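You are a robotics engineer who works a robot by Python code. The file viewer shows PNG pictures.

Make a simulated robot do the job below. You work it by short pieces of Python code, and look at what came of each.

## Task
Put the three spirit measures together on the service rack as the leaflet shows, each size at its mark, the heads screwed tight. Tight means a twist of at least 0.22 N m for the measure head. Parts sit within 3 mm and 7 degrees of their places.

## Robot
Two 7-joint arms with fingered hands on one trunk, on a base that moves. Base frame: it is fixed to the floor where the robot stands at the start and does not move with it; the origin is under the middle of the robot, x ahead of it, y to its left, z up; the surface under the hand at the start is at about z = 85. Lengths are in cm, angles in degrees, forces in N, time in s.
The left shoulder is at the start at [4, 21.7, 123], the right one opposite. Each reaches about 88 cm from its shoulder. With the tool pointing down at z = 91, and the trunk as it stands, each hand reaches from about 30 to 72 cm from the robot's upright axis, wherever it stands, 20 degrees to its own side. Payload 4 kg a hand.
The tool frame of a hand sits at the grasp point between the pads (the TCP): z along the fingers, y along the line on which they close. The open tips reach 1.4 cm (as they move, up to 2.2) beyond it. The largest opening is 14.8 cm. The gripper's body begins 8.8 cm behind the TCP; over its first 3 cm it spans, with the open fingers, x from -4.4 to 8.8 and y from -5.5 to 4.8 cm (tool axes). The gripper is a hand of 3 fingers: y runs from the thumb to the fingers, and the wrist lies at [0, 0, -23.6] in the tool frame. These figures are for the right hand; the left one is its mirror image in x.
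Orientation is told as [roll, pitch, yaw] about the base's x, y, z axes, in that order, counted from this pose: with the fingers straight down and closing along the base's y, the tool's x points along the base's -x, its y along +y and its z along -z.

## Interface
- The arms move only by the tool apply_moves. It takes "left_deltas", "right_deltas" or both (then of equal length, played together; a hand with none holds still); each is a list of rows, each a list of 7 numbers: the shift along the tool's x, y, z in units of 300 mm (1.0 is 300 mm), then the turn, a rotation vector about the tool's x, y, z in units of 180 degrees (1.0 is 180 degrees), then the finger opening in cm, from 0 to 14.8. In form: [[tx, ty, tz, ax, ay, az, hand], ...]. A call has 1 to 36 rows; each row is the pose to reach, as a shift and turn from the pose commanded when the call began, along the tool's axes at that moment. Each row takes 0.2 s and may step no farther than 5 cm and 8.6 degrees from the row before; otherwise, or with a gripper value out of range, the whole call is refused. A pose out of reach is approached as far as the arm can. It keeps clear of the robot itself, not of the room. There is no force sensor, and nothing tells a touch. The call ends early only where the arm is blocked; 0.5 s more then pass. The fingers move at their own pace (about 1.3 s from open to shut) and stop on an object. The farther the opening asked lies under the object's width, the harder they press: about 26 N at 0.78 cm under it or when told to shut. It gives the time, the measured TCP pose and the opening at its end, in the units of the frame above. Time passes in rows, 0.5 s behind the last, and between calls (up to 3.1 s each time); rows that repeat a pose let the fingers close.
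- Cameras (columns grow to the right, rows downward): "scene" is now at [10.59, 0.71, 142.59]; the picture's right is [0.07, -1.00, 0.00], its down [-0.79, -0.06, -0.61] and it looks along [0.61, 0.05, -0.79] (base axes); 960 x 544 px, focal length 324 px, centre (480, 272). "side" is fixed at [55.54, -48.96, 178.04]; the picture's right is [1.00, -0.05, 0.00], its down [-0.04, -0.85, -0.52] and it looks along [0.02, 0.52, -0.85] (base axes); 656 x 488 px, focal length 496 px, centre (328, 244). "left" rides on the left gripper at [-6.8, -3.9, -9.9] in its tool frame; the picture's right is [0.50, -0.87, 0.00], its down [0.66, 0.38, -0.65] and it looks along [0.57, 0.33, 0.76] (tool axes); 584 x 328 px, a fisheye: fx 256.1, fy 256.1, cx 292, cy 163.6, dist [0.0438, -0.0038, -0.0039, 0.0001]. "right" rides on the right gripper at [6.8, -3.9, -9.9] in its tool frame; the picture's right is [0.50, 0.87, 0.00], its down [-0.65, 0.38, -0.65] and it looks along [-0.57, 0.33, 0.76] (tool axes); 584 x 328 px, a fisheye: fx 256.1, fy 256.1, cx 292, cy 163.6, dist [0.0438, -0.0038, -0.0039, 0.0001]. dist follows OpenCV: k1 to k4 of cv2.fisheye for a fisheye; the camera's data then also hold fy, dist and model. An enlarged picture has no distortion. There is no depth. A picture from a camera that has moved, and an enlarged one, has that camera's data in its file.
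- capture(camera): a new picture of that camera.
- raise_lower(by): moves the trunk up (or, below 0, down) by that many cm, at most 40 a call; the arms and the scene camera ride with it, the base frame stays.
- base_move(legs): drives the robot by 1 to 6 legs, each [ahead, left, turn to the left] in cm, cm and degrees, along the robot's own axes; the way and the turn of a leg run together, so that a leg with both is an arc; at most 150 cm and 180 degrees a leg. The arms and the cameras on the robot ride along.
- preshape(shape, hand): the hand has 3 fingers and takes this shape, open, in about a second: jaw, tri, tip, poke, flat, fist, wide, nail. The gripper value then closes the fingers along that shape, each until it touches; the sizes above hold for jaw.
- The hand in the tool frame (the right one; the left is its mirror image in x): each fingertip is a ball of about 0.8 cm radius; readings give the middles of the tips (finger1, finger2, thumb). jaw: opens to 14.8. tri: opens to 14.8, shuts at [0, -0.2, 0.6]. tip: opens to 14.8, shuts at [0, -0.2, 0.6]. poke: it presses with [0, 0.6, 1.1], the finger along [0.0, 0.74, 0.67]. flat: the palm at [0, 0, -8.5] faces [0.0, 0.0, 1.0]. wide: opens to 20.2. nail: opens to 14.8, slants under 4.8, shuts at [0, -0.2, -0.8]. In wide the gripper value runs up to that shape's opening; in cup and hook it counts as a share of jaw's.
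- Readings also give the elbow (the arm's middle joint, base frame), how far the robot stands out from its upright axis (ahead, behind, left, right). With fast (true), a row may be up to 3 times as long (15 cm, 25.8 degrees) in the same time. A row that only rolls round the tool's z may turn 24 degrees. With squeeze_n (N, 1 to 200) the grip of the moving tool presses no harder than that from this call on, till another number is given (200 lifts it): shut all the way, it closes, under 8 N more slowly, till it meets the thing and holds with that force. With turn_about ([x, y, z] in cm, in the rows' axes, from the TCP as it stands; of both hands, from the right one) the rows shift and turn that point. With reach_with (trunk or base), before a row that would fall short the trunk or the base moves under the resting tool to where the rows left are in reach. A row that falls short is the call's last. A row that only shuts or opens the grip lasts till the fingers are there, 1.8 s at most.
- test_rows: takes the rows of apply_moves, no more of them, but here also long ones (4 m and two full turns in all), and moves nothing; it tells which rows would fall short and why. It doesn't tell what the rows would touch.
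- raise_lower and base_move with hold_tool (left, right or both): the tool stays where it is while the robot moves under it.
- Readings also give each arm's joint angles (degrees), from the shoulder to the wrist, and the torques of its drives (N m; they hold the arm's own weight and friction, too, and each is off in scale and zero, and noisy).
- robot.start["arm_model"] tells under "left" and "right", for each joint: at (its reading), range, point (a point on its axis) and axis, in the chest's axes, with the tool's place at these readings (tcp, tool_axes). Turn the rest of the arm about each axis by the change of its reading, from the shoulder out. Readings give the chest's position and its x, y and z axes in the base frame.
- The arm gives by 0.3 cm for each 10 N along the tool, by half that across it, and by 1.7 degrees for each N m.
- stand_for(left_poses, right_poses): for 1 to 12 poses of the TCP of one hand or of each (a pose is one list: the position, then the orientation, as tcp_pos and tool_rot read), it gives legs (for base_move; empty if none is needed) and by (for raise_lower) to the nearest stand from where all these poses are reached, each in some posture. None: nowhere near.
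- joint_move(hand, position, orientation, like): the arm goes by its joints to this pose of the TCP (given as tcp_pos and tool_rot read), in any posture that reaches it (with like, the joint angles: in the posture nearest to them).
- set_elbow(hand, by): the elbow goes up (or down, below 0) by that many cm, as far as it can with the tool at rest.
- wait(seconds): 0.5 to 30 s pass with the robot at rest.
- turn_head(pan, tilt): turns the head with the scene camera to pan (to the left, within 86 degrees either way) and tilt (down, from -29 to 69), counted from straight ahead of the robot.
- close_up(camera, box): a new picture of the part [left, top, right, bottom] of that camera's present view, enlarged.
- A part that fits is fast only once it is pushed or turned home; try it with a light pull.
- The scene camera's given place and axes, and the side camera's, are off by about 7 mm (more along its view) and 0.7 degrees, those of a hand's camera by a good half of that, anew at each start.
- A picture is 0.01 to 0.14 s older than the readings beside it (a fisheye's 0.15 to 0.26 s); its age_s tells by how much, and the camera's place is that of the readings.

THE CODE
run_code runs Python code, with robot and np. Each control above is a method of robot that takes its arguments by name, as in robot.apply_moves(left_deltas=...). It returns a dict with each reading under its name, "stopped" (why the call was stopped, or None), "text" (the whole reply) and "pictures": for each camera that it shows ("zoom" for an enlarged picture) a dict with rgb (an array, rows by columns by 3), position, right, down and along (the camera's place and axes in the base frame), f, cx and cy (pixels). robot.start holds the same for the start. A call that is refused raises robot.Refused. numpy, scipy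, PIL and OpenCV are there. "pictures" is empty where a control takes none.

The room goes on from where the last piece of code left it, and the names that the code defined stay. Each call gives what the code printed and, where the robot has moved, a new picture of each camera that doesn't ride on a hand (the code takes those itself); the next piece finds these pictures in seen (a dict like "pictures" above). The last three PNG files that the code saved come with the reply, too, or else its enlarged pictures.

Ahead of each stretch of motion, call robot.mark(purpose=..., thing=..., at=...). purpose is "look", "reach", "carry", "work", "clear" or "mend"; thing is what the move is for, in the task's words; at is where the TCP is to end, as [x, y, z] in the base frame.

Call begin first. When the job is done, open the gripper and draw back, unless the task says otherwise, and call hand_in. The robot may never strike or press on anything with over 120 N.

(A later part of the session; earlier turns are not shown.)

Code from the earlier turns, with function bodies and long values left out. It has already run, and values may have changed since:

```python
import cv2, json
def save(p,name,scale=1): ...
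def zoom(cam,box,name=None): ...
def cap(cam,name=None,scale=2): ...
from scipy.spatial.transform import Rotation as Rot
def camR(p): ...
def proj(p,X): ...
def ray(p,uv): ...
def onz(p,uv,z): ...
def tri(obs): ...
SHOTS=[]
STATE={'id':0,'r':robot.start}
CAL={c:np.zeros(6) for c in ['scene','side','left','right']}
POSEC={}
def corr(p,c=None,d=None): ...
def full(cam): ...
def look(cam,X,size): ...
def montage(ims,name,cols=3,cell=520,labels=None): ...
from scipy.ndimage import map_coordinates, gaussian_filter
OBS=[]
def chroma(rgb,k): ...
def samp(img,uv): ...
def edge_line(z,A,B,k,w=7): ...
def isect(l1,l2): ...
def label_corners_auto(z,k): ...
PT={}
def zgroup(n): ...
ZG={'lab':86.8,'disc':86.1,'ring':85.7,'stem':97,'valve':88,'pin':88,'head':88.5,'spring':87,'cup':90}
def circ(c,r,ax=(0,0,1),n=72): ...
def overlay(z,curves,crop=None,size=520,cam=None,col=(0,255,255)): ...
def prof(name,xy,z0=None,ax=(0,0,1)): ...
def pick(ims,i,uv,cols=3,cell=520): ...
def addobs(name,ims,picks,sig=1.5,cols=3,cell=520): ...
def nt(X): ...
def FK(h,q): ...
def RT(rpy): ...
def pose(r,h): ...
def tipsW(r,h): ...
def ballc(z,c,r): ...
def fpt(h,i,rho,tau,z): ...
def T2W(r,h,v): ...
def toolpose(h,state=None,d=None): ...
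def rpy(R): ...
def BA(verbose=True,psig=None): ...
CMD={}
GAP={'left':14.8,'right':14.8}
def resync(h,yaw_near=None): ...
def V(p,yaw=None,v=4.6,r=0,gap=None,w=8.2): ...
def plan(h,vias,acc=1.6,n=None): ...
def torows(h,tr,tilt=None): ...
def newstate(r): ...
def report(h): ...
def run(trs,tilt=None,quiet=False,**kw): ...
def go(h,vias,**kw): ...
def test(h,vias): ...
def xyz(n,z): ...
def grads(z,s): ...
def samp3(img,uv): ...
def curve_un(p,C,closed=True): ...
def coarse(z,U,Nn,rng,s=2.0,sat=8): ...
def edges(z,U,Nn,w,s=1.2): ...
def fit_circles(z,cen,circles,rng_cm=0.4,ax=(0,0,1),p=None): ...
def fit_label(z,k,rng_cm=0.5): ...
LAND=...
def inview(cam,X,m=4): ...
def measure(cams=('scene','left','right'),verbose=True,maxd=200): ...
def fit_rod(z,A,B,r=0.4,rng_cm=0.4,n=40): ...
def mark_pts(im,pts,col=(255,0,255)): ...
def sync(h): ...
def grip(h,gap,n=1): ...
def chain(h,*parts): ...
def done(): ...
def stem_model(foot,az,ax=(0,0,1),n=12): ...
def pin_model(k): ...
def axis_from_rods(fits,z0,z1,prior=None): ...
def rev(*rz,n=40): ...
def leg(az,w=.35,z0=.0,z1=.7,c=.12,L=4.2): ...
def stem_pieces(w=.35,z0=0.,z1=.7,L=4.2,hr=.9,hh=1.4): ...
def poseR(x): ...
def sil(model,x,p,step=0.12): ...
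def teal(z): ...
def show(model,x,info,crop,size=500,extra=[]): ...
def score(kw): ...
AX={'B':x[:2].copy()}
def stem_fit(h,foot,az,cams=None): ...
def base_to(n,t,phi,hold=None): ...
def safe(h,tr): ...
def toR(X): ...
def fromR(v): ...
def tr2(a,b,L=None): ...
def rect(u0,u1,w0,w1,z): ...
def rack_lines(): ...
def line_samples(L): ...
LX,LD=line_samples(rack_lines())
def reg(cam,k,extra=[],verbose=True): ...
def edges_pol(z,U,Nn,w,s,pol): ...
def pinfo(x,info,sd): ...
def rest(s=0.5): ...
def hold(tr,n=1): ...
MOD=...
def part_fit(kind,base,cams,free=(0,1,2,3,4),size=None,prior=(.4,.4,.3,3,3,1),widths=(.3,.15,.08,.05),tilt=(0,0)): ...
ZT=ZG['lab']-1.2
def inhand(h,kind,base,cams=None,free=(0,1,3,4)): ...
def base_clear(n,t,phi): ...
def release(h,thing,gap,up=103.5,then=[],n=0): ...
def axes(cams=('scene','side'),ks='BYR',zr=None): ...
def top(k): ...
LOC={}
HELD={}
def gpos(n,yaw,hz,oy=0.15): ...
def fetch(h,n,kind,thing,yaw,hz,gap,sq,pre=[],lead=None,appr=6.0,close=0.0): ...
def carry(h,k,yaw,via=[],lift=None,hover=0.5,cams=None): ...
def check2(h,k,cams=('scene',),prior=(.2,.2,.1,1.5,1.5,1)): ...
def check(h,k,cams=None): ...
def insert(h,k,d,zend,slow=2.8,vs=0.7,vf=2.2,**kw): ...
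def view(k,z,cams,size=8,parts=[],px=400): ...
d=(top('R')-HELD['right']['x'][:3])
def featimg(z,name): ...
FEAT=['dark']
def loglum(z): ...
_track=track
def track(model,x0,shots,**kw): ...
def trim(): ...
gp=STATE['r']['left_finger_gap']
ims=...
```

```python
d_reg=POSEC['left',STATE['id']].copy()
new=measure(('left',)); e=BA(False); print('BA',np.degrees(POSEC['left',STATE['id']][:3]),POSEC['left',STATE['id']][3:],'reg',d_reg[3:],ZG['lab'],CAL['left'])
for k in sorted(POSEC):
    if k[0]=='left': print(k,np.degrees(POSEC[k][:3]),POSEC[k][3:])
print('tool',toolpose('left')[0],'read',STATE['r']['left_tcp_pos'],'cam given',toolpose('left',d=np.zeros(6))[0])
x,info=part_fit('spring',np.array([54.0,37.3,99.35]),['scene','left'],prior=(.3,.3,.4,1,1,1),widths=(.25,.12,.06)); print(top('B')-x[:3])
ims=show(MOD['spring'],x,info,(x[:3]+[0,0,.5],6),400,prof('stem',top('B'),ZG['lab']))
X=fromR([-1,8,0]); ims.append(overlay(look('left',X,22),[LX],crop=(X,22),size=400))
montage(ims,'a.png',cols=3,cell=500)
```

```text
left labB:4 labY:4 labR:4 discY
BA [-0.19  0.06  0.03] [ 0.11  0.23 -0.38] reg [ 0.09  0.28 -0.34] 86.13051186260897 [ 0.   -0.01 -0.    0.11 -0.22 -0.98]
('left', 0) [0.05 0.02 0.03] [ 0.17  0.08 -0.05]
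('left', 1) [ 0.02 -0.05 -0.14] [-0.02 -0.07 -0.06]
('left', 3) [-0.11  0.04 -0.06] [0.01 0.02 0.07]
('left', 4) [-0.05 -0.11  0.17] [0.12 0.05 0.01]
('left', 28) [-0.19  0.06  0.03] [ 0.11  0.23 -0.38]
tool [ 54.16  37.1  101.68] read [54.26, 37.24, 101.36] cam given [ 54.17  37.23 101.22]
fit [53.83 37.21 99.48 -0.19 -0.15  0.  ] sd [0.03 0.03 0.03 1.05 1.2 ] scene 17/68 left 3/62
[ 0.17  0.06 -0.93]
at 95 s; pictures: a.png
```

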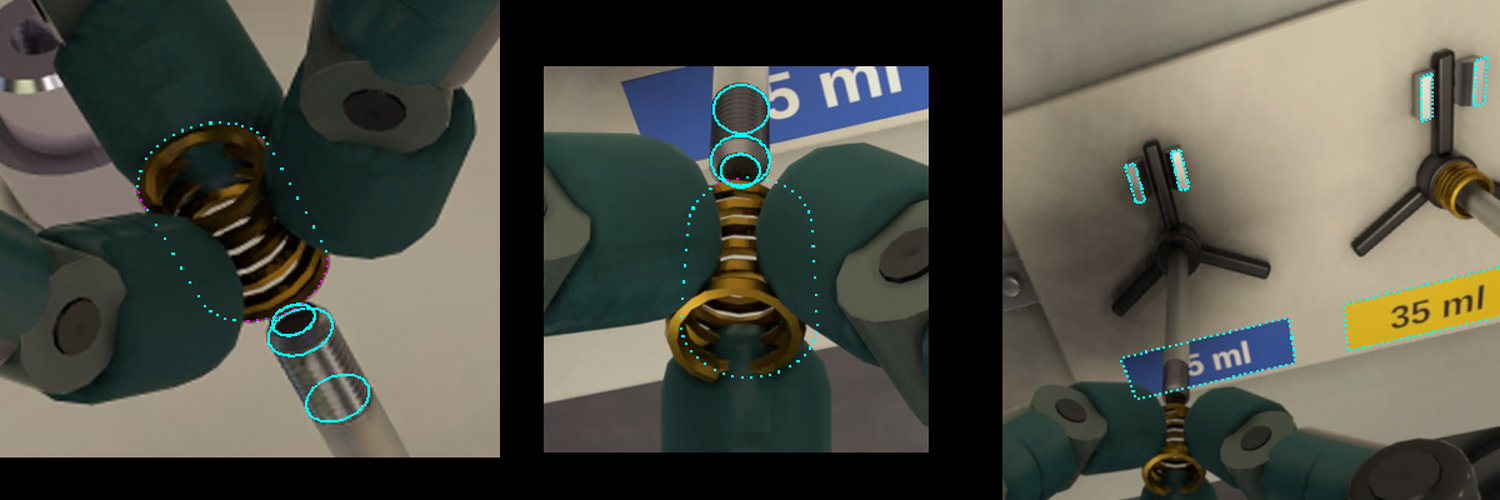

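```python
OBS[:]=[o for o in OBS if not (o[1]['cam']=='left' and o[1]['state']==STATE['id'])]
rest(); report('left')
ims=check('left','B')
montage(ims,'a.png',cols=2,cell=400)
```

```text
left cmd [ 54.08  37.08 101.02] 5.0 | cam-cmd [0.07 0.15 0.22] [-0.03 -0.02  0.25] | read-cmd [0.15 0.16 0.36] | gap 1.03
   q [96.6, 55.2, -93.5, 112.4, -121.5, 109.8, -55.3] elbow [39.29, 61.03, 124.6] tips [[-1.06, 0.67, 0.52], [1.4, 0.8, 0.53], [0.0, -1.03, 0.52]] tq [14.79, -1.71, 5.59, 0.6, 0.07, -0.24, 0.08] chest [5.95, 15.47, 122.36] t 95.5
reg left [ 0.02  0.05 -0.01] [ 0.09  0.04 -0.13] ['40/56', '37/56', '41/56', '55/72', '70/72', '66/72']
fit [54.   37.32 99.38 -0.06  0.    0.  ] sd [0.04 0.05 1.72 1.78] left 10/62
fit [53.95 37.32 99.3  -0.66  0.08  0.  ] sd [0.03 0.04 0.03 1.2  1.42] scene 16/68 left 10/62
off [ 0.06 -0.05 -0.76] hand only [ 0.01 -0.05 -0.84] predicted [-0.08 -0.03 -0.84]
at 96 s; pictures: scene, side, a.png
```

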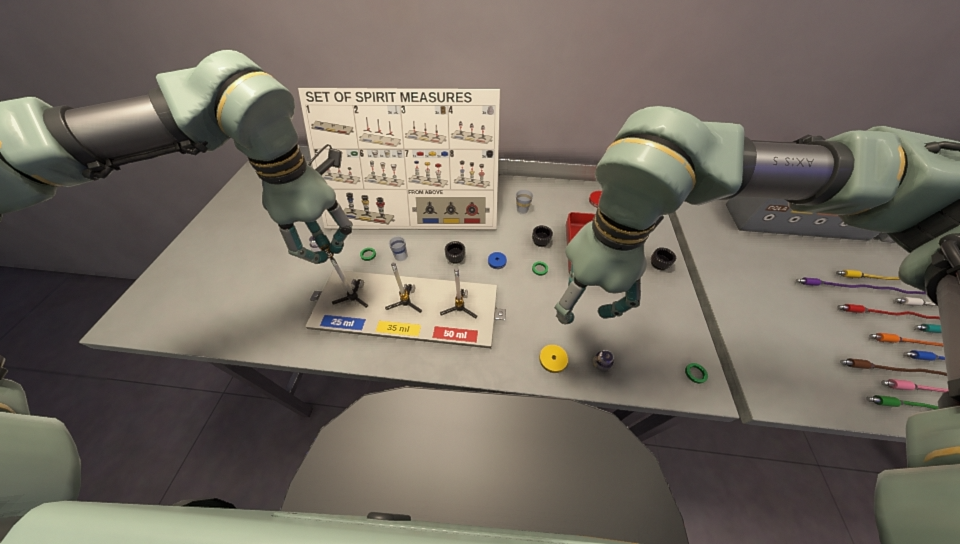

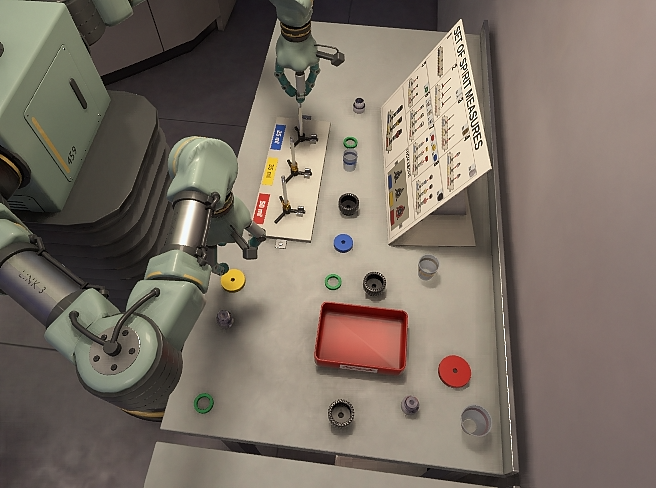

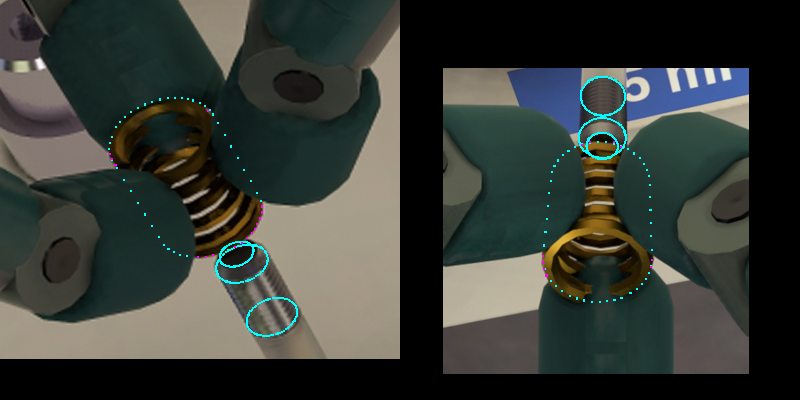

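```python
r=insert('left','B',[0.02,-0.04],90.5)
ims=view('B',3.5,['scene','left'])
montage(ims,'a.png',cols=2,cell=350)
```

```text
left cmd [54.18 37.07 90.5 ] 5.0 | cam-cmd [ 0.01  0.12 -0.11] [-0.01  0.02  0.23] | read-cmd [-0.03  0.11 -0.09] | gap 1.04
   q [82.8, 54.3, -95.5, 110.7, -127.8, 97.0, -49.1] elbow [39.3, 60.99, 119.1] tips [[-1.06, 0.67, 0.52], [1.27, 0.83, 0.47], [0.0, -1.13, 0.5]] tq [14.45, 1.55, 5.77, 1.73, -0.01, -0.3, 0.03] chest [5.95, 15.47, 122.36] t 97.8
at 98 s; pictures: scene, side, a.png
```

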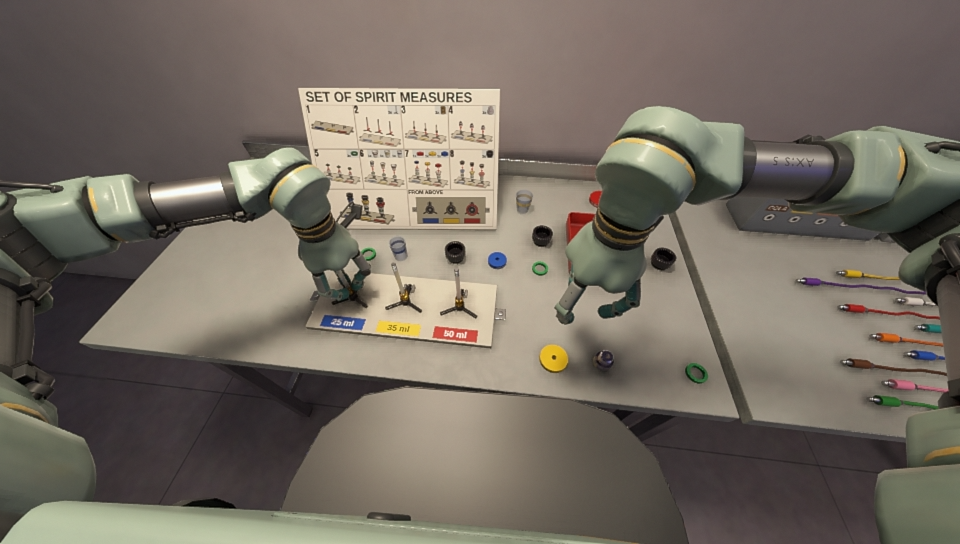

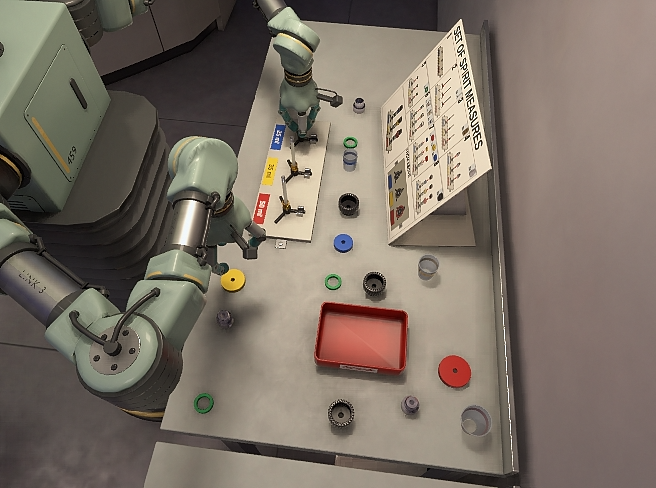

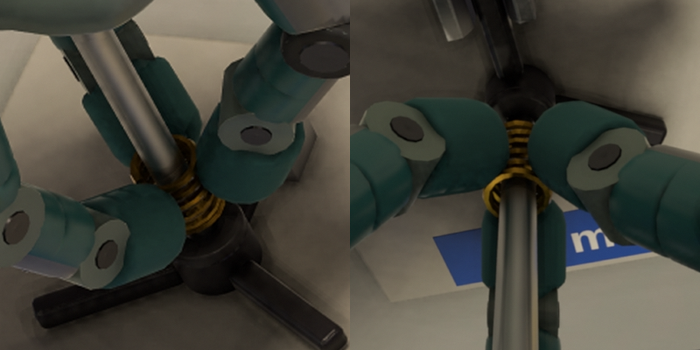

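```python
def carry(h,k,yaw,via=[],lift=None,hover=0.5,cams=None):
    H=HELD[h]; p0=sync(h); tgt=top(k)+[0,0,hover]-RT([0,0,yaw])@H['o']
    zc=tgt[2]+2.2
    tr=safe(h,plan(h,[V(np.r_[p0[:2],lift or p0[2]+9],r=6,v=3.5)]+via+[V(np.r_[tgt[:2],zc],yaw,r=2.0),V(tgt+[0,0,.5],v=1.5),V(tgt,v=.5)]))
    robot.mark(purpose='carry',thing=H['thing'],at=tgt.tolist())
    r=run({h:hold(tr,2)})
    return check(h,k,cams)
def letgo(h,gap,up=102.5):
    """open and lift off the stem; returns nothing, the next reach follows"""
    p0=sync(h); robot.mark(purpose='clear',thing=HELD[h]['thing'],at=[*p0[:2],up])
    return run({h:chain(h,gap)},quiet=True)
def upvia(h,up=103): return V(np.r_[CMD[h]['p'][:2],up],r=3,v=4)
letgo('left',4.2); sync('left')
ims=fetch('left','valveL','valve','valve body',-30,3.15,4.2,12,pre=[upvia('left')],appr=7)
gp=STATE['r']['left_finger_gap']
if 1.6<gp<2.4: ims+=carry('left','B',0,lift=103.5)
montage(ims,'a.png',cols=3,cell=450); trim()
```

```text
left cmd [69.2  48.03 88.12] -30.0 | cam-cmd [ 0.06  0.04 -0.05] [ 0.04 -0.03  0.01] | read-cmd [-0.01 -0.03 -0.12] | gap 1.92
   q [83.9, 45.5, -100.2, 61.8, -113.3, 89.3, -122.1] elbow [43.19, 56.31, 118.86] tips [[-1.69, 0.87, 0.56], [1.57, 0.88, 0.55], [0.04, -1.4, 0.44]] tq [18.06, 0.09, 4.03, 0.71, 0.13, -0.13, -0.05] chest [5.99, 15.48, 122.36] t 104.1
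fit [69.35 48.16 84.97 -4.12  1.62  0.  ] sd [0.02 0.02 0.64 0.6 ] left 57/136
in hand [-0.03  0.12  3.1 ]
left cmd [ 53.97  37.15 102.15] 0.0 | cam-cmd [-0.2  -0.29  0.18] [0.04 0.06 0.01] | read-cmd [-0.23 -0.22  0.06] | gap 1.82
   q [99.1, 55.0, -95.2, 113.1, -119.8, 109.5, -59.5] elbow [39.14, 61.03, 125.56] tips [[-1.6, 1.01, 0.62], [1.57, 0.88, 0.55], [0.05, -1.52, 0.52]] tq [14.67, -1.47, 5.7, 0.6, 0.02, -0.26, -0.07] chest [5.95, 15.47, 122.36] t 107.3
reg left [-0.02  0.03 -0.12] [ 0.04 -0.02  0.01] ['39/56', '35/56', '45/72', '68/72', '69/72']
fit [53.82 36.96 99.21 -4.04 -1.9   0.  ] sd [0.02 0.03 0.64 0.55] left 63/138
fit [53.83 36.93 99.24 -4.35 -1.78  0.  ] sd [0.02 0.02 0.01 0.45 0.46] scene 53/137 left 64/138
off [ 0.17  0.34 -0.7 ] hand only [ 0.18  0.31 -0.66] predicted [ 0.22  0.33 -0.66]
at 107 s; pictures: scene, side, a.png
```

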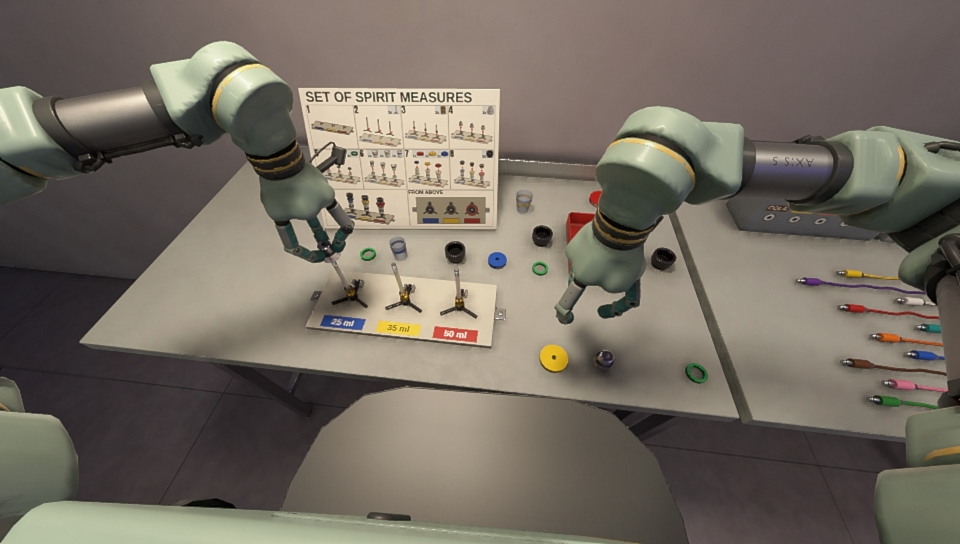

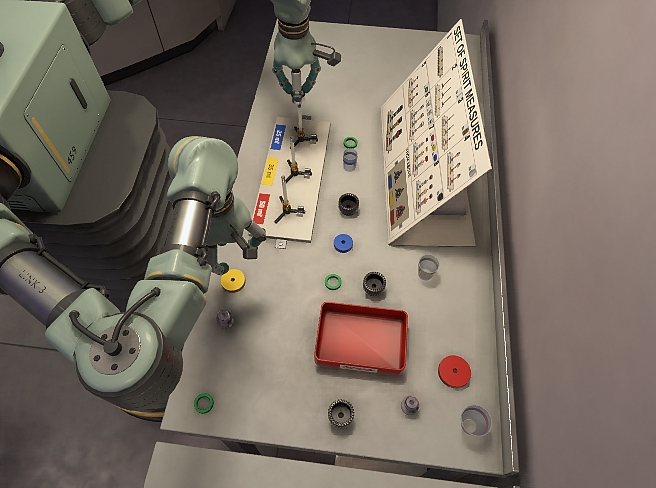

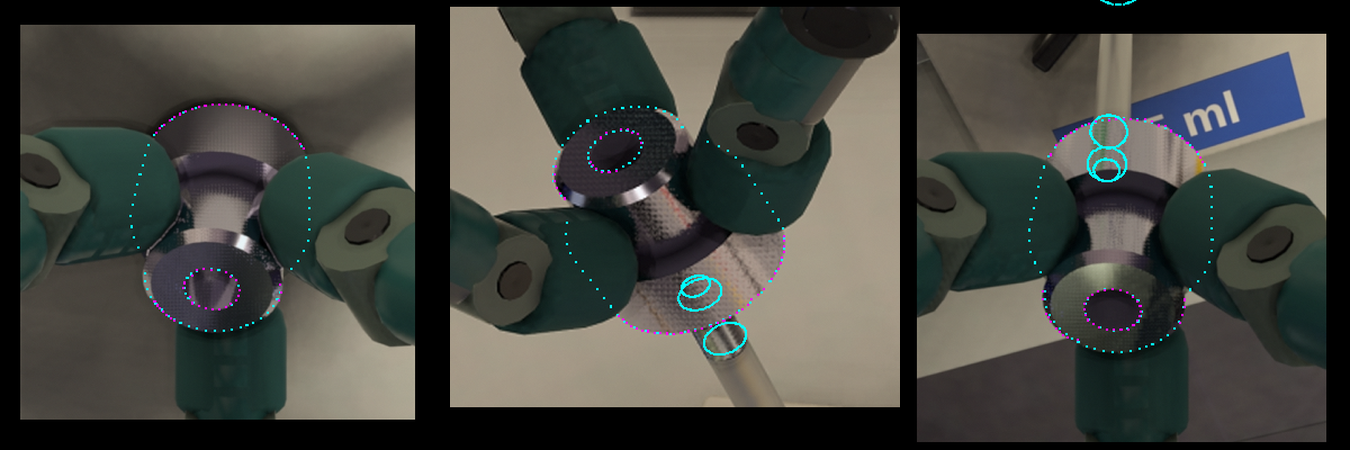

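```python
def Rcmd(h,tilt=None,yaw=None):
    c=CMD[h]; t=c['tilt'] if tilt is None else tilt
    return Rot.from_rotvec(np.radians([*t,0])).as_matrix()@RT([0,0,c['yaw'] if yaw is None else yaw])
def adopt(h,x):
    """store the held part's place and axis in the tool frame"""
    p,R=toolpose(h); HELD[h]['o']=R.T@(x[:3]-p); HELD[h]['a']=R.T@poseR(x)[:,2]
def upright(h,yaw=None,dead=0.0):
    a=Rcmd(h,np.zeros(2),yaw)@HELD[h]['a']; v=np.cross(a,[0,0,1]); t=np.degrees(v[:2]); return t if np.hypot(*t)>dead else np.zeros(2)
def curtilt(h):
    p,R=toolpose(h); a=R@HELD[h].get('a',np.array([0,0,-1.])); return np.degrees(np.cross([0,0,1],a)[:2])
def check2(h,k,cams=('scene',),prior=(.2,.2,.1,2,2,1)):
    H=HELD[h]; p,R=toolpose(h); m=MOD[H['kind']]
    x1,i1=part_fit(H['kind'],p+R@H['o'],[h],free=(0,1,3,4),prior=prior,widths=(.25,.12,.06),tilt=curtilt(h))
    x,info=part_fit(H['kind'],x1[:3],list(cams)+[h],prior=prior,widths=(.12,.06),tilt=x1[3:5])
    print('off',top(k)-x[:3],'hand only',top(k)-x1[:3],'predicted',top(k)-p-R@H['o'],'tilt',x[3:5]); H['x']=x; H['x1']=x1
    return show(m,x,info,(x[:3]+[0,0,m['h']/2-.5],8 if H['kind']!='spring' else 6),400,prof('stem',top(k),ZG['lab']))
def align(h,k,hover=0.3,gain=0.85,cams=None):
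    H=HELD[h]; adopt(h,H['x']); p0=sync(h); t=upright(h); cur=p0+Rcmd(h)@H['o']
    aim=np.r_[cur[:2]+gain*(top(k)-cur)[:2],top(k)[2]+hover]; tgt=aim-Rcmd(h,t)@H['o']
    robot.mark(purpose='carry',thing=H['thing'],at=tgt.tolist())
    run({h:hold(plan(h,[V(tgt,v=.4)],n=3),2)},tilt=t); return check(h,k,cams)
def run(trs,tilt=None,quiet=False,**kw):
    N=max(len(t) for t in trs.values()); trs={h:np.r_[t,np.repeat(t[-1:],N-len(t),0)] for h,t in trs.items()}
    for k in range(0,N,36):
        part={h:t[k:k+36] for h,t in trs.items()}
        r=robot.apply_moves(**{h+'_deltas':torows(h,t,tilt) for h,t in part.items()},**kw); newstate(r)
        for h,t in part.items():
            CMD[h]['p']=t[-1,:3].copy(); CMD[h]['yaw']=t[-1,3]; GAP[h]=t[-1,4]
            if tilt is not None: CMD[h]['tilt']=np.array(tilt,float)
        if r['stopped']: print('STOPPED',r['stopped'],r['text'][:600]); raise RuntimeError('stopped')
    if not quiet:
        for h in trs: report(h)
    return r
def torows(h,tr,tilt=None):
    c=CMD[h]; R0=Rcmd(h); rows=[]; t1=c['tilt'] if tilt is None else np.asarray(tilt,float)
    P=np.r_[[np.r_[c['p'],c['yaw']]],tr[:,:4]]; s=np.cumsum(np.linalg.norm(np.diff(P,axis=0)*[1,1,1,.35],axis=1))
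    a,b=TW; s=np.clip((s/max(s[-1],1e-9)-a)/(b-a),0,1) if s[-1]>1e-6 else np.ones(len(tr))
    for q,f in zip(tr,s):
        R=Rcmd(h,c['tilt']+(t1-c['tilt'])*f,q[3]); rv=Rot.from_matrix(R0.T@R).as_rotvec()
        rows.append([*(R0.T@(q[:3]-c['p'])/30),*(rv/np.pi),q[4]])
    return [[float(x) for x in r] for r in rows]
TW=[0,1]
ims=align('left','B'); montage(ims,'a.png',cols=2,cell=450)
```

```text
left cmd [ 53.99  36.87 101.9 ] 0.0 | cam-cmd [ 0.13  0.2  -0.09] [4.34 1.61 0.19] | read-cmd [0.21 0.16 0.01] | gap 1.82
   q [100.3, 51.7, -98.1, 110.8, -121.5, 112.8, -60.5] elbow [40.61, 59.52, 126.33] tips [[-1.6, 1.01, 0.62], [1.57, 0.88, 0.55], [0.05, -1.52, 0.52]] tq [14.68, -2.09, 5.12, 0.18, 0.0, -0.02, 0.0] chest [5.96, 15.46, 122.36] t 108.4
reg left [0.02 0.17 0.04] [ 0.05 -0.   -0.07] ['43/56', '55/72', '63/72', '72/72']
fit [54.13 37.33 98.8   1.07 -0.59  0.  ] sd [0.02 0.02 0.56 0.54] left 65/136
fit [54.15 37.28 98.84  0.78 -0.39  0.  ] sd [0.02 0.02 0.01 0.5  0.49] scene 51/138 left 64/136
off [-0.14 -0.01 -0.29] hand only [-0.12 -0.06 -0.26] predicted [-0.11 -0.03 -0.26] tilt [ 0.78 -0.39]
at 108 s; pictures: scene, side, a.png
```

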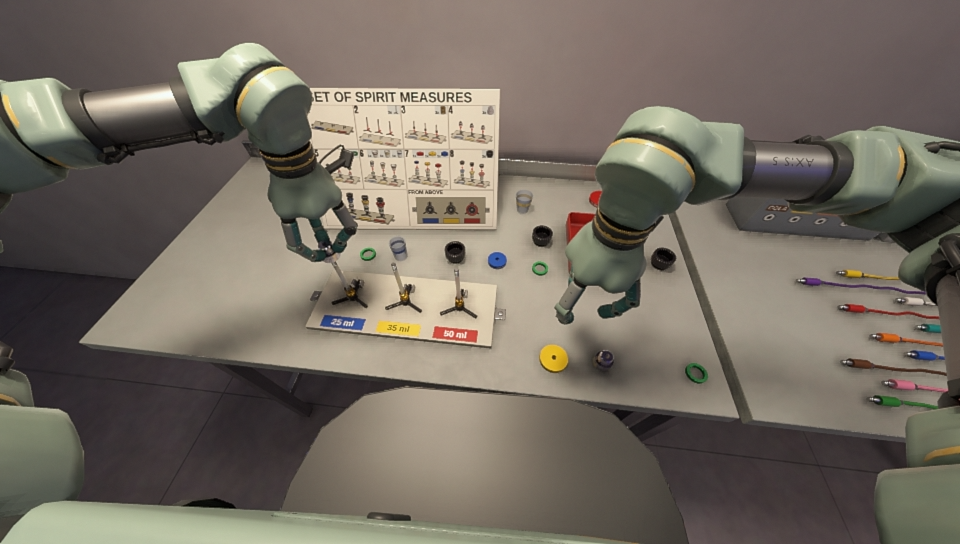

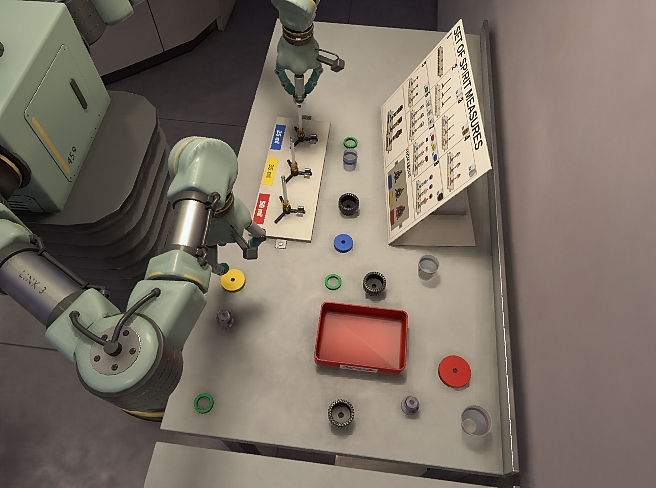

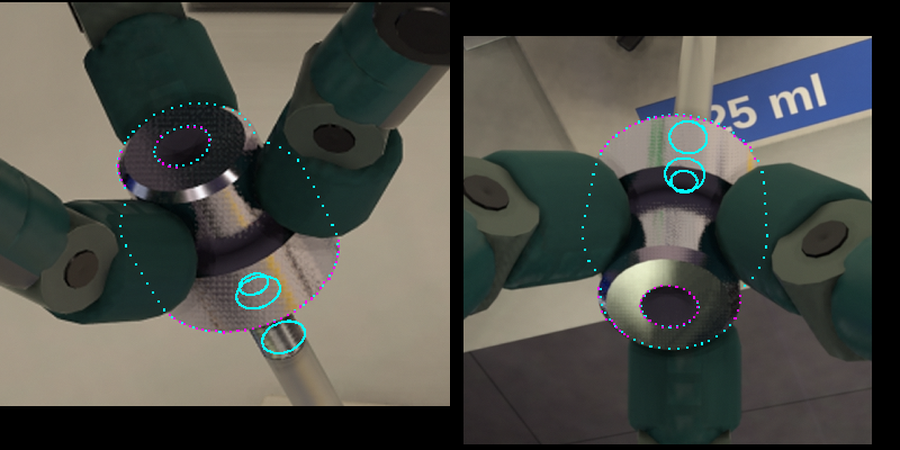

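```python
def enter(h,k,gain=0.7,depth=0.8,d=None):
    H=HELD[h]; adopt(h,H['x']); p0=sync(h); off=top(k)-H['x'][:3]; d=np.r_[off[:2]*gain,0] if d is None else np.r_[d,0]
    tg=p0+d+[0,0,off[2]-depth]
    robot.mark(purpose='carry',thing=H['thing'],at=tg.tolist())
    run({h:hold(plan(h,[V(p0+d+[0,0,min(-.05,off[2]*.6)],v=0.4,r=0.05),V(tg,v=0.4)]),2)})
    ims=check(h,k); p,R=toolpose(h); x=H['x']; slip=R.T@(x[:3]-p)-H['o']; print('slip',slip,'depth',top(k)[2]-x[2],'hand short by',p[2]-tg[2])
    H['ok']=abs(slip[2])<0.2 and top(k)[2]-x[2]>depth-0.35 and np.hypot(*(top(k)-x[:3])[:2])<0.3
    return ims
def slide(h,k,zbase,press=0.0,v=2.0):
    H=HELD[h]; p0=sync(h); x=H['x']; tg=p0+[*(0.5*(AX[k]-x[:2])),ZG['lab']+zbase-x[2]-press]
    robot.mark(purpose='carry',thing=H['thing'],at=tg.tolist())
    vv=[V(tg+[0,0,.8],v=v),V(tg,v=.5)] if p0[2]-tg[2]>1.3 else [V(tg,v=.5)]
    run({h:hold(plan(h,vv),2)}); ims=check(h,k); print('base over rack',H['x'][2]-ZG['lab'],'hand short by',toolpose(h)[0][2]-tg[2]); return ims
ims=enter('left','B')
if HELD['left']['ok']: ims+=slide('left','B',3.65)
montage(ims,'a.png',cols=4,cell=400); trim()
```

```text
left cmd [ 54.02  36.96 100.76] 0.0 | cam-cmd [ 0.03  0.14 -0.05] [4.48 1.64 0.12] | read-cmd [-0.07  0.1  -0.12] | gap 1.82
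   q [98.9, 51.9, -98.3, 111.2, -122.1, 111.6, -59.5] elbow [40.92, 59.67, 125.53] tips [[-1.6, 1.01, 0.62], [1.57, 0.88, 0.55], [0.05, -1.52, 0.52]] tq [15.43, -1.24, 5.79, 1.34, 0.02, -0.18, 0.03] chest [5.96, 15.46, 122.36] t 109.7
reg left [-0.03  0.21 -0.02] [ 0.09  0.02 -0.05] ['41/56', '51/72', '63/72', '72/72']
fit [54.01 37.33 97.74  1.25 -0.19  0.  ] sd [0.02 0.02 0.53 0.54] left 67/136
fit [54.   37.31 97.73  1.02 -0.27  0.  ] sd [0.02 0.02 0.01 0.56 0.48] scene 44/138 left 63/136
off [ 0.01 -0.04  0.81] hand only [-0.   -0.06  0.8 ] predicted [-0.01 -0.03  0.8 ] tilt [ 1.02 -0.27]
slip [0.02 0.01 0.02] depth 0.8130146303385004 hand short by -0.00041402626767705897
left cmd [53.99 36.95 92.81] 0.0 | cam-cmd [-0.01  0.17 -0.04] [4.43 1.61 0.27] | read-cmd [0.04 0.1  0.09] | gap 1.82
   q [88.9, 51.5, -99.6, 110.3, -126.7, 102.7, -54.6] elbow [40.93, 59.52, 121.47] tips [[-1.6, 1.01, 0.62], [1.57, 0.88, 0.55], [0.05, -1.52, 0.52]] tq [15.48, -0.4, 5.15, 2.07, -0.04, -0.16, 0.03] chest [5.96, 15.46, 122.36] t 111.6
reg left [-0.    0.07  0.03] [ 0.12 -0.01 -0.1 ] ['31/56', '44/56', '18/32', '17/72', '58/72', '57/72']
fit [54.   37.31 89.81  1.22 -0.14  0.  ] sd [0.02 0.03 0.68 0.62] left 58/136
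fit [53.98 37.25 89.79  0.14 -0.14  0.  ] sd [0.02 0.03 0.01 0.57 0.49] scene 49/136 left 57/138
off [0.02 0.02 8.75] hand only [ 0.01 -0.04  8.74] predicted [-0.   -0.01  8.74] tilt [ 0.14 -0.14]
base over rack 3.6620247135362263 hand short by 0.012556480699231543
at 112 s; pictures: scene, side, a.png
```

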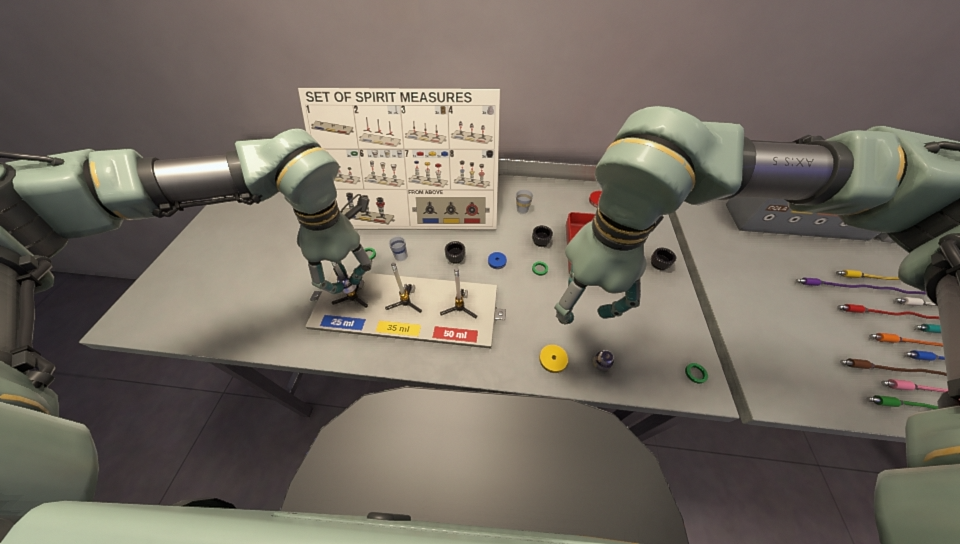

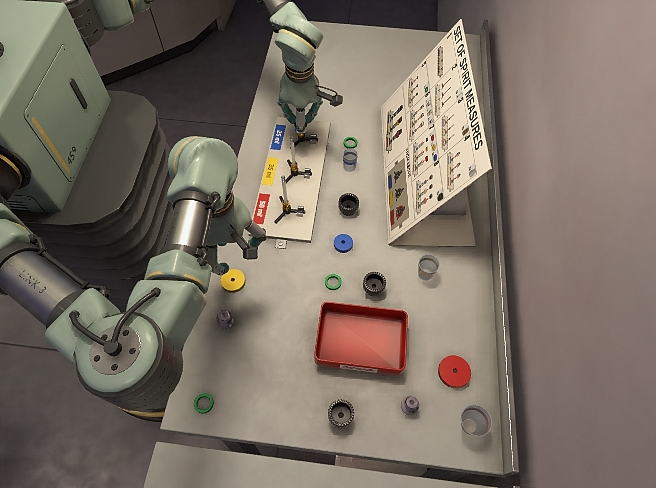

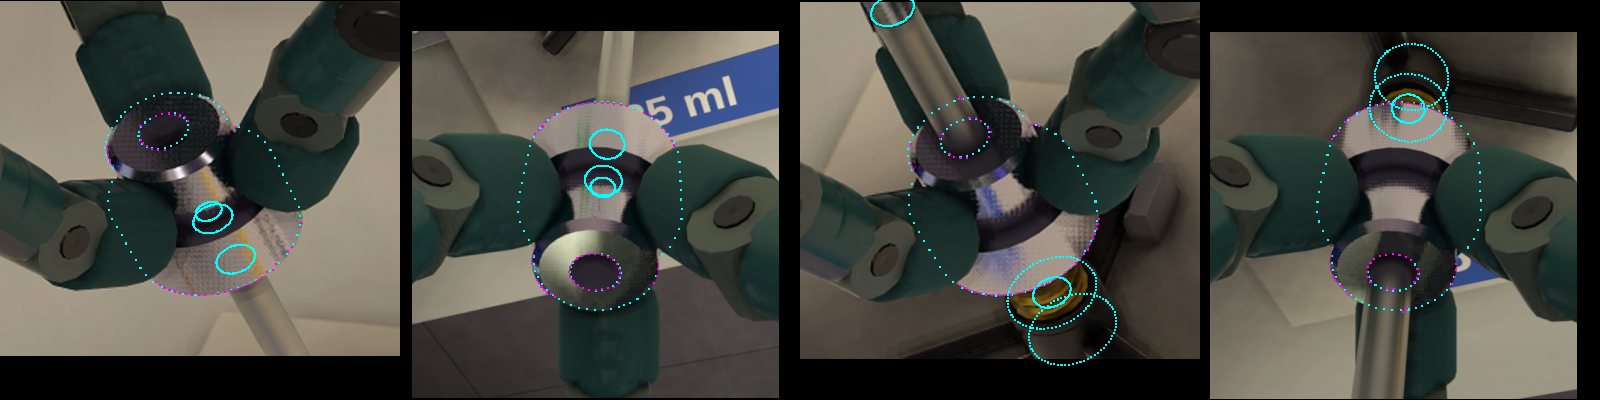

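```python
def fetch(h,n,kind,thing,yaw,hz,gap,sq,pre=[],appr=6.0,close=0.0,oy=0.15):
    global TW
    sync(h); g=gpos(n,yaw,hz,oy); hh=MOD[kind]['h']
    tr=chain(h,pre+[V(np.r_[g[:2],ZT+hh+1.4+appr],yaw,r=appr*.7,gap=gap),V(g,v=2.5)],close); TW=[.25,.75] if pre else [0,.7]
    t=robot.test_rows(**{h+'_deltas':torows(h,tr[:36],[0,0])})['text']
    if 'short' in t: print(t); raise RuntimeError('short')
    robot.mark(purpose='reach',thing=thing,at=g.tolist())
    r=run({h:tr},squeeze_n=sq,tilt=[0,0]); LAND.pop(n,None); TW=[0,1]
    return grabbed(h,n,kind,thing)
def grabbed(h,n,kind,thing):
    p0=sync(h); hh=MOD[kind]['h']
    x,info=part_fit(kind,np.r_[p0[:2],ZT+.03]+Rcmd(h)@np.array([0,.2,0]),[h],free=(0,1,3,4),prior=(.3,.3,.2,3,3,1),widths=(.25,.12,.06))
    HELD[h]=dict(kind=kind,thing=thing,n=n); adopt(h,x); print('in hand',HELD[h]['o'],'tilt',x[3:5])
    return show(MOD[kind],x,info,(x[:3]+[0,0,hh/2],8 if kind!='spring' else 5),400)
def carry(h,k,yaw,via=[],lift=None,hover=0.4,cams=None,dead=1.0):
    global TW
    H=HELD[h]; p0=sync(h); t=upright(h,yaw,dead); tgt=top(k)+[0,0,hover]-Rcmd(h,t,yaw)@H['o']
    tr=hold(plan(h,[V(np.r_[p0[:2],lift or p0[2]+9],r=6,v=3.5)]+via+[V(tgt+[0,0,2.4],yaw,r=2.0),V(tgt+[0,0,.5],v=1.5),V(tgt,v=.5)]),2); TW=[.2,.85]
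    s=robot.test_rows(**{h+'_deltas':torows(h,tr[:36],t)})['text']
    if 'short' in s: print(s); raise RuntimeError('short')
    robot.mark(purpose='carry',thing=H['thing'],at=tgt.tolist())
    r=run({h:tr},tilt=t); TW=[0,1]
    return check(h,k,cams)
def release(h,gap,then=[],up=102.5):
    global TW
    p0=sync(h); end=then[-1]['p'] if then else np.r_[p0[:2],up]
    robot.mark(purpose='clear',thing=HELD[h]['thing'],at=end.tolist()); TW=[.3,1]
    r=run({h:safe(h,chain(h,gap,[V(np.r_[p0[:2],up],r=2.5 if then else 0,v=4)]+then))},quiet=True,tilt=[0,0]); TW=[0,1]
def seat(k,kind,z0,cams=('scene','side')):
    x,info=part_fit(kind,np.r_[AX[k],ZG['lab']+z0],cams,prior=(.2,.2,.5,2,2,1)); print('SEAT',k,kind,'z',round(x[2]-ZG['lab'],2),'xy off',x[:2]-AX[k],'tilt',x[3:5])
    return show(MOD[kind],x,info,(x[:3]+[0,0,MOD[kind]['h']/2-.5],8),400)
release('left',5.0,then=[V([61,46,104],-10)])
ims=seat('B','valve',3.6)[:1]
ims+=fetch('right','valveF','valve','valve body',92,3.15,4.2,10,appr=4)
gp=STATE['r']['right_finger_gap']
if 1.6<gp<2.4: ims+=carry('right','R',92,via=[V([45,5,104],r=6)])
montage(ims,'a.png',cols=4,cell=400); trim()
```

```text
fit [54.   37.28 89.76  0.17 -0.36  0.  ] sd [0.01 0.01 0.02 0.46 0.43] scene 107/136 side 95/131
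SEAT B valve z 3.63 xy off [0.01 0.02] tilt [ 0.17 -0.36]
right cmd [37.65 -9.84 88.12] 92.0 | cam-cmd [-0.08  0.06 -0.04] [-0.01 -0.01 -0.09] | read-cmd [-0.03  0.27 -0.11] | gap 1.82
   q [76.5, 49.4, -96.8, 132.0, -139.2, 100.3, 43.5] elbow [27.56, -35.69, 116.15] tips [[1.58, 0.92, 0.5], [-1.46, 0.9, 0.58], [-0.03, -1.64, 0.48]] tq [12.19, 1.54, 3.86, 1.49, -0.21, -0.01, -0.31] chest [5.93, 15.45, 122.36] t 119.1
fit [37.49 -9.75 85.    0.49 -2.12  0.  ] sd [0.02 0.02 0.52 0.54] right 63/140
in hand [-0.04  0.08  3.08] tilt [ 0.49 -2.12]
right cmd [ 50.31  15.67 102.01] 92.0 | cam-cmd [0.25 0.19 0.03] [ 1.86  0.16 -0.03] | read-cmd [ 0.19  0.34 -0.04] | gap 1.78
   q [93.8, 3.5, -88.6, 90.9, -121.3, 112.3, 41.0] elbow [42.76, -11.08, 124.9] tips [[1.51, 0.82, 0.56], [-1.46, 0.9, 0.58], [0.06, -1.58, 0.55]] tq [18.3, 0.95, 5.21, -0.5, -0.08, 0.05, -0.28] chest [6.05, 15.41, 122.35] t 122.5
reg right [0.06 0.05 0.08] [ 0.07 -0.02  0.09] ['51/56', '30/56', '22/72', '59/72']
fit [50.31 15.88 98.88  0.13  0.29  0.  ] sd [0.02 0.02 0.5  0.51] right 68/139
fit [50.33 15.83 98.96  0.39  0.62  0.  ] sd [0.02 0.02 0.01 0.44 0.45] scene 57/130 right 64/138
off [-0.22 -0.16 -0.42] hand only [-0.2  -0.2  -0.34] predicted [-0.17 -0.19 -0.34] tilt [0.39 0.62]
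at 123 s; pictures: scene, side, a.png
```

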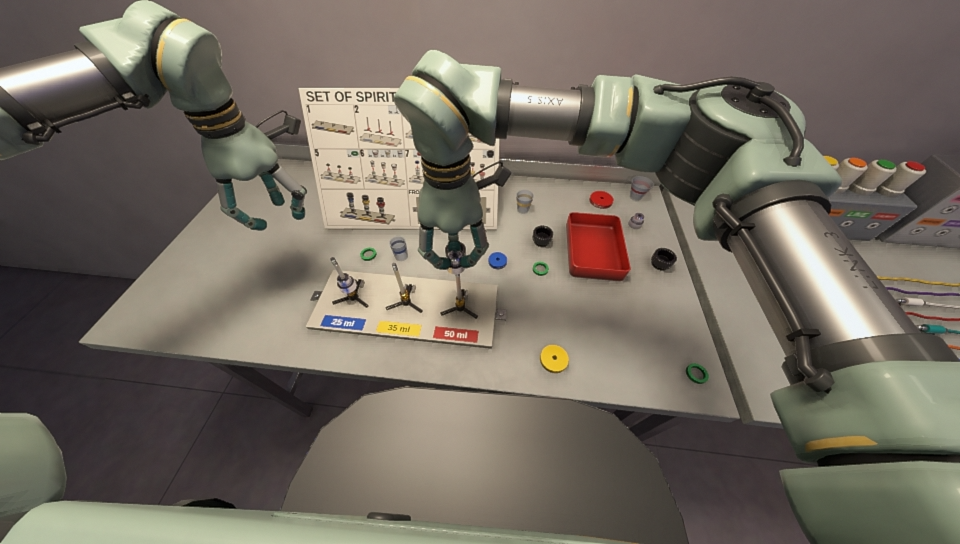

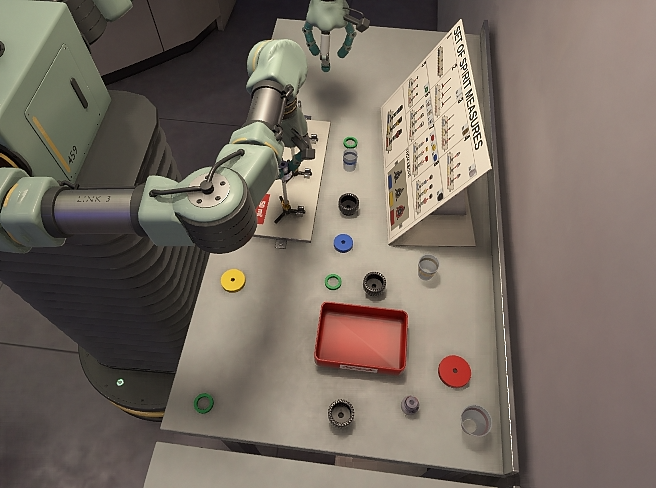

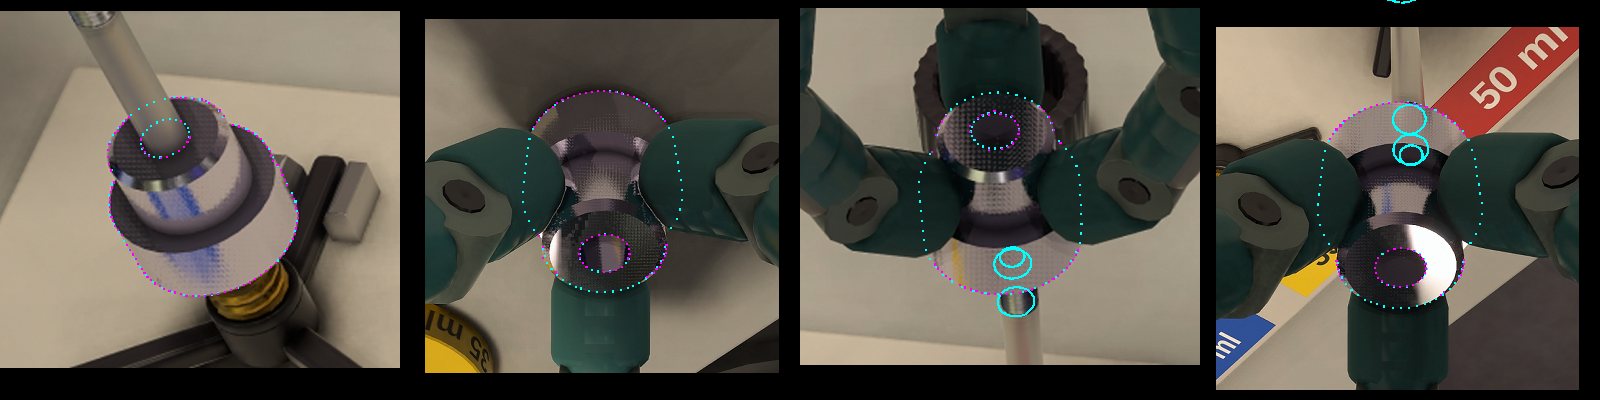

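```python
ims=enter('right','R',gain=0.65)
if HELD['right']['ok']: ims+=slide('right','R',3.65)
montage(ims,'a.png',cols=4,cell=350); trim()
```

```text
right cmd [ 50.33  15.75 100.73] 92.0 | cam-cmd [-0.08 -0.19  0.05] [ 1.94  0.17 -0.03] | read-cmd [ 0.   -0.14 -0.01] | gap 1.78
   q [92.6, 4.1, -89.2, 92.0, -122.1, 111.3, 41.9] elbow [42.79, -11.37, 124.31] tips [[1.51, 0.82, 0.56], [-1.46, 0.9, 0.58], [0.06, -1.58, 0.55]] tq [17.74, 1.15, 5.17, -0.7, -0.13, 0.01, -0.31] chest [6.05, 15.4, 122.35] t 123.8
reg right [ 0.08 -0.06 -0.01] [-0.02 -0.01  0.01] ['45/56', '28/56', '29/72', '53/72']
fit [50.14 15.57 97.76  0.61  0.58  0.  ] sd [0.02 0.02 0.5  0.5 ] right 69/138
fit [50.14 15.55 97.76  0.34  0.54  0.  ] sd [0.02 0.02 0.01 0.44 0.45] scene 52/130 right 67/138
off [-0.03  0.13  0.77] hand only [-0.03  0.11  0.78] predicted [-0.03  0.13  0.78] tilt [0.34 0.54]
slip [ 0.  0. -0.] depth 0.7734305921516693 hand short by 0.023094220820695455
right cmd [50.27 15.64 92.77] 92.0 | cam-cmd [-0.01  0.03  0.  ] [ 1.92  0.25 -0.07] | read-cmd [0.03 0.11 0.09] | gap 1.79
   q [84.6, 3.7, -93.5, 90.9, -126.9, 104.9, 44.6] elbow [42.7, -10.9, 118.79] tips [[1.51, 0.82, 0.56], [-1.46, 0.9, 0.58], [0.06, -1.58, 0.55]] tq [16.94, -0.28, 4.97, 0.34, -0.11, -0.08, -0.36] chest [6.03, 15.4, 122.35] t 125.7
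reg right [-0.01 -0.02  0.01] [ 0.01  0.01 -0.  ] ['0/56', '4/56', '42/56', '58/72', '51/72', '39/72']
fit [50.12 15.68 89.79  0.81  0.43  0.  ] sd [0.02 0.02 0.61 0.53] right 62/139
fit [50.11 15.67 89.77 -0.06  0.23  0.  ] sd [0.02 0.02 0.02 0.49 0.45] scene 59/127 right 57/139
off [-0.    0.01  8.77] hand only [-0.01 -0.01  8.75] predicted [-0.    0.02  8.75] tilt [-0.06  0.23]
base over rack 3.6378541165550757 hand short by 0.010332402004891605
at 126 s; pictures: scene, side, a.png
```

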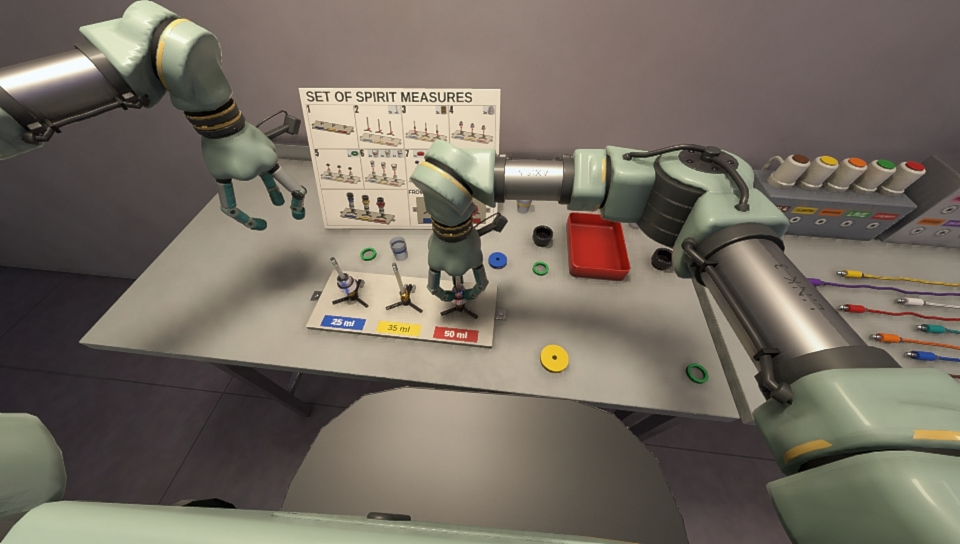

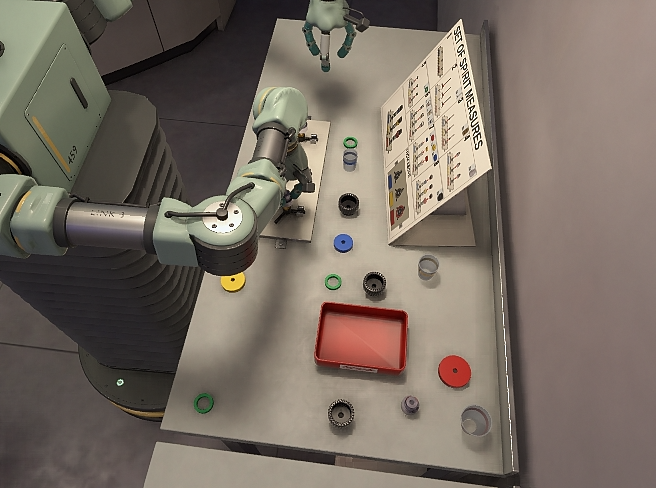

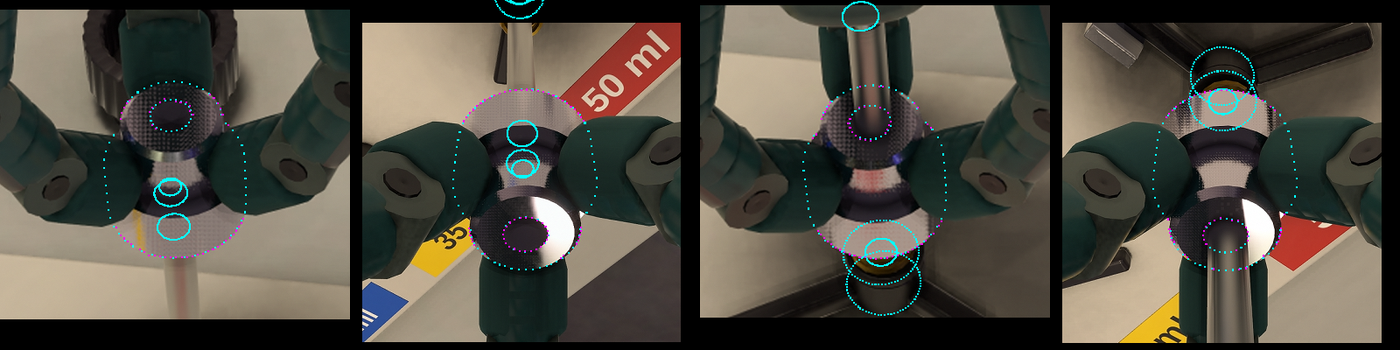

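```python
release('right',4.2,then=[V([57,-5,104],60)])
ims=seat('R','valve',3.6)[:1]; montage(ims,'a.png',cols=1,cell=350)
print(base_clear(5.6,17,22))
robot.mark(purpose='reach',thing='valve body',at=xyz('valveB',ZT+3.15).tolist())
r=base_to(5.6,17,22,hold='both')
```

```text
fit [50.05 15.65 89.91 -0.01 -0.61  0.  ] sd [0.02 0.01 0.02 0.38 0.46] scene 107/128 side 51/130
SEAT R valve z 3.78 xy off [-0.07 -0.05] tilt [-0.01 -0.61]
[3.4  0.55]
leg [ 3.   0.1 20.1] aim [ 8.38 15.82] 12.328570036043768
stopped None base [8.67, 15.75, 12.7] chest [9.03, 15.62, 122.4] t 133.3
left cmd [ 60.95  46.48 103.79] -9.5 | cam-cmd [0. 0. 0.] [-0.06 -0.22  0.  ] | read-cmd [-0.21  0.03  0.19] | gap 5.06
   q [100.0, 30.5, -97.5, 79.7, -115.8, 107.8, -98.0] elbow [35.86, 60.39, 127.94] tips [[-2.81, 1.6, 0.6], [2.82, 1.54, 0.59], [-0.03, -3.28, 0.71]] tq [19.8, -1.14, 5.1, -0.11, 0.13, -0.22, 0.05] chest [9.03, 15.62, 122.4] t 133.3
right cmd [ 57.2   -4.81 103.96] 60.4 | cam-cmd [0. 0. 0.] [-0.18 -0.16  0.  ] | read-cmd [-0.04  0.03  0.07] | gap 4.09
   q [96.1, 60.0, -87.6, 116.6, -123.6, 117.2, 59.8] elbow [43.91, -29.53, 124.8] tips [[2.5, 1.42, 0.59], [-2.47, 1.48, 0.63], [-0.03, -2.91, 0.57]] tq [12.0, -0.18, 4.87, -0.25, -0.12, -0.05, -0.3] chest [9.03, 15.62, 122.4] t 133.3
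at 133 s; pictures: scene, side, a.png
```

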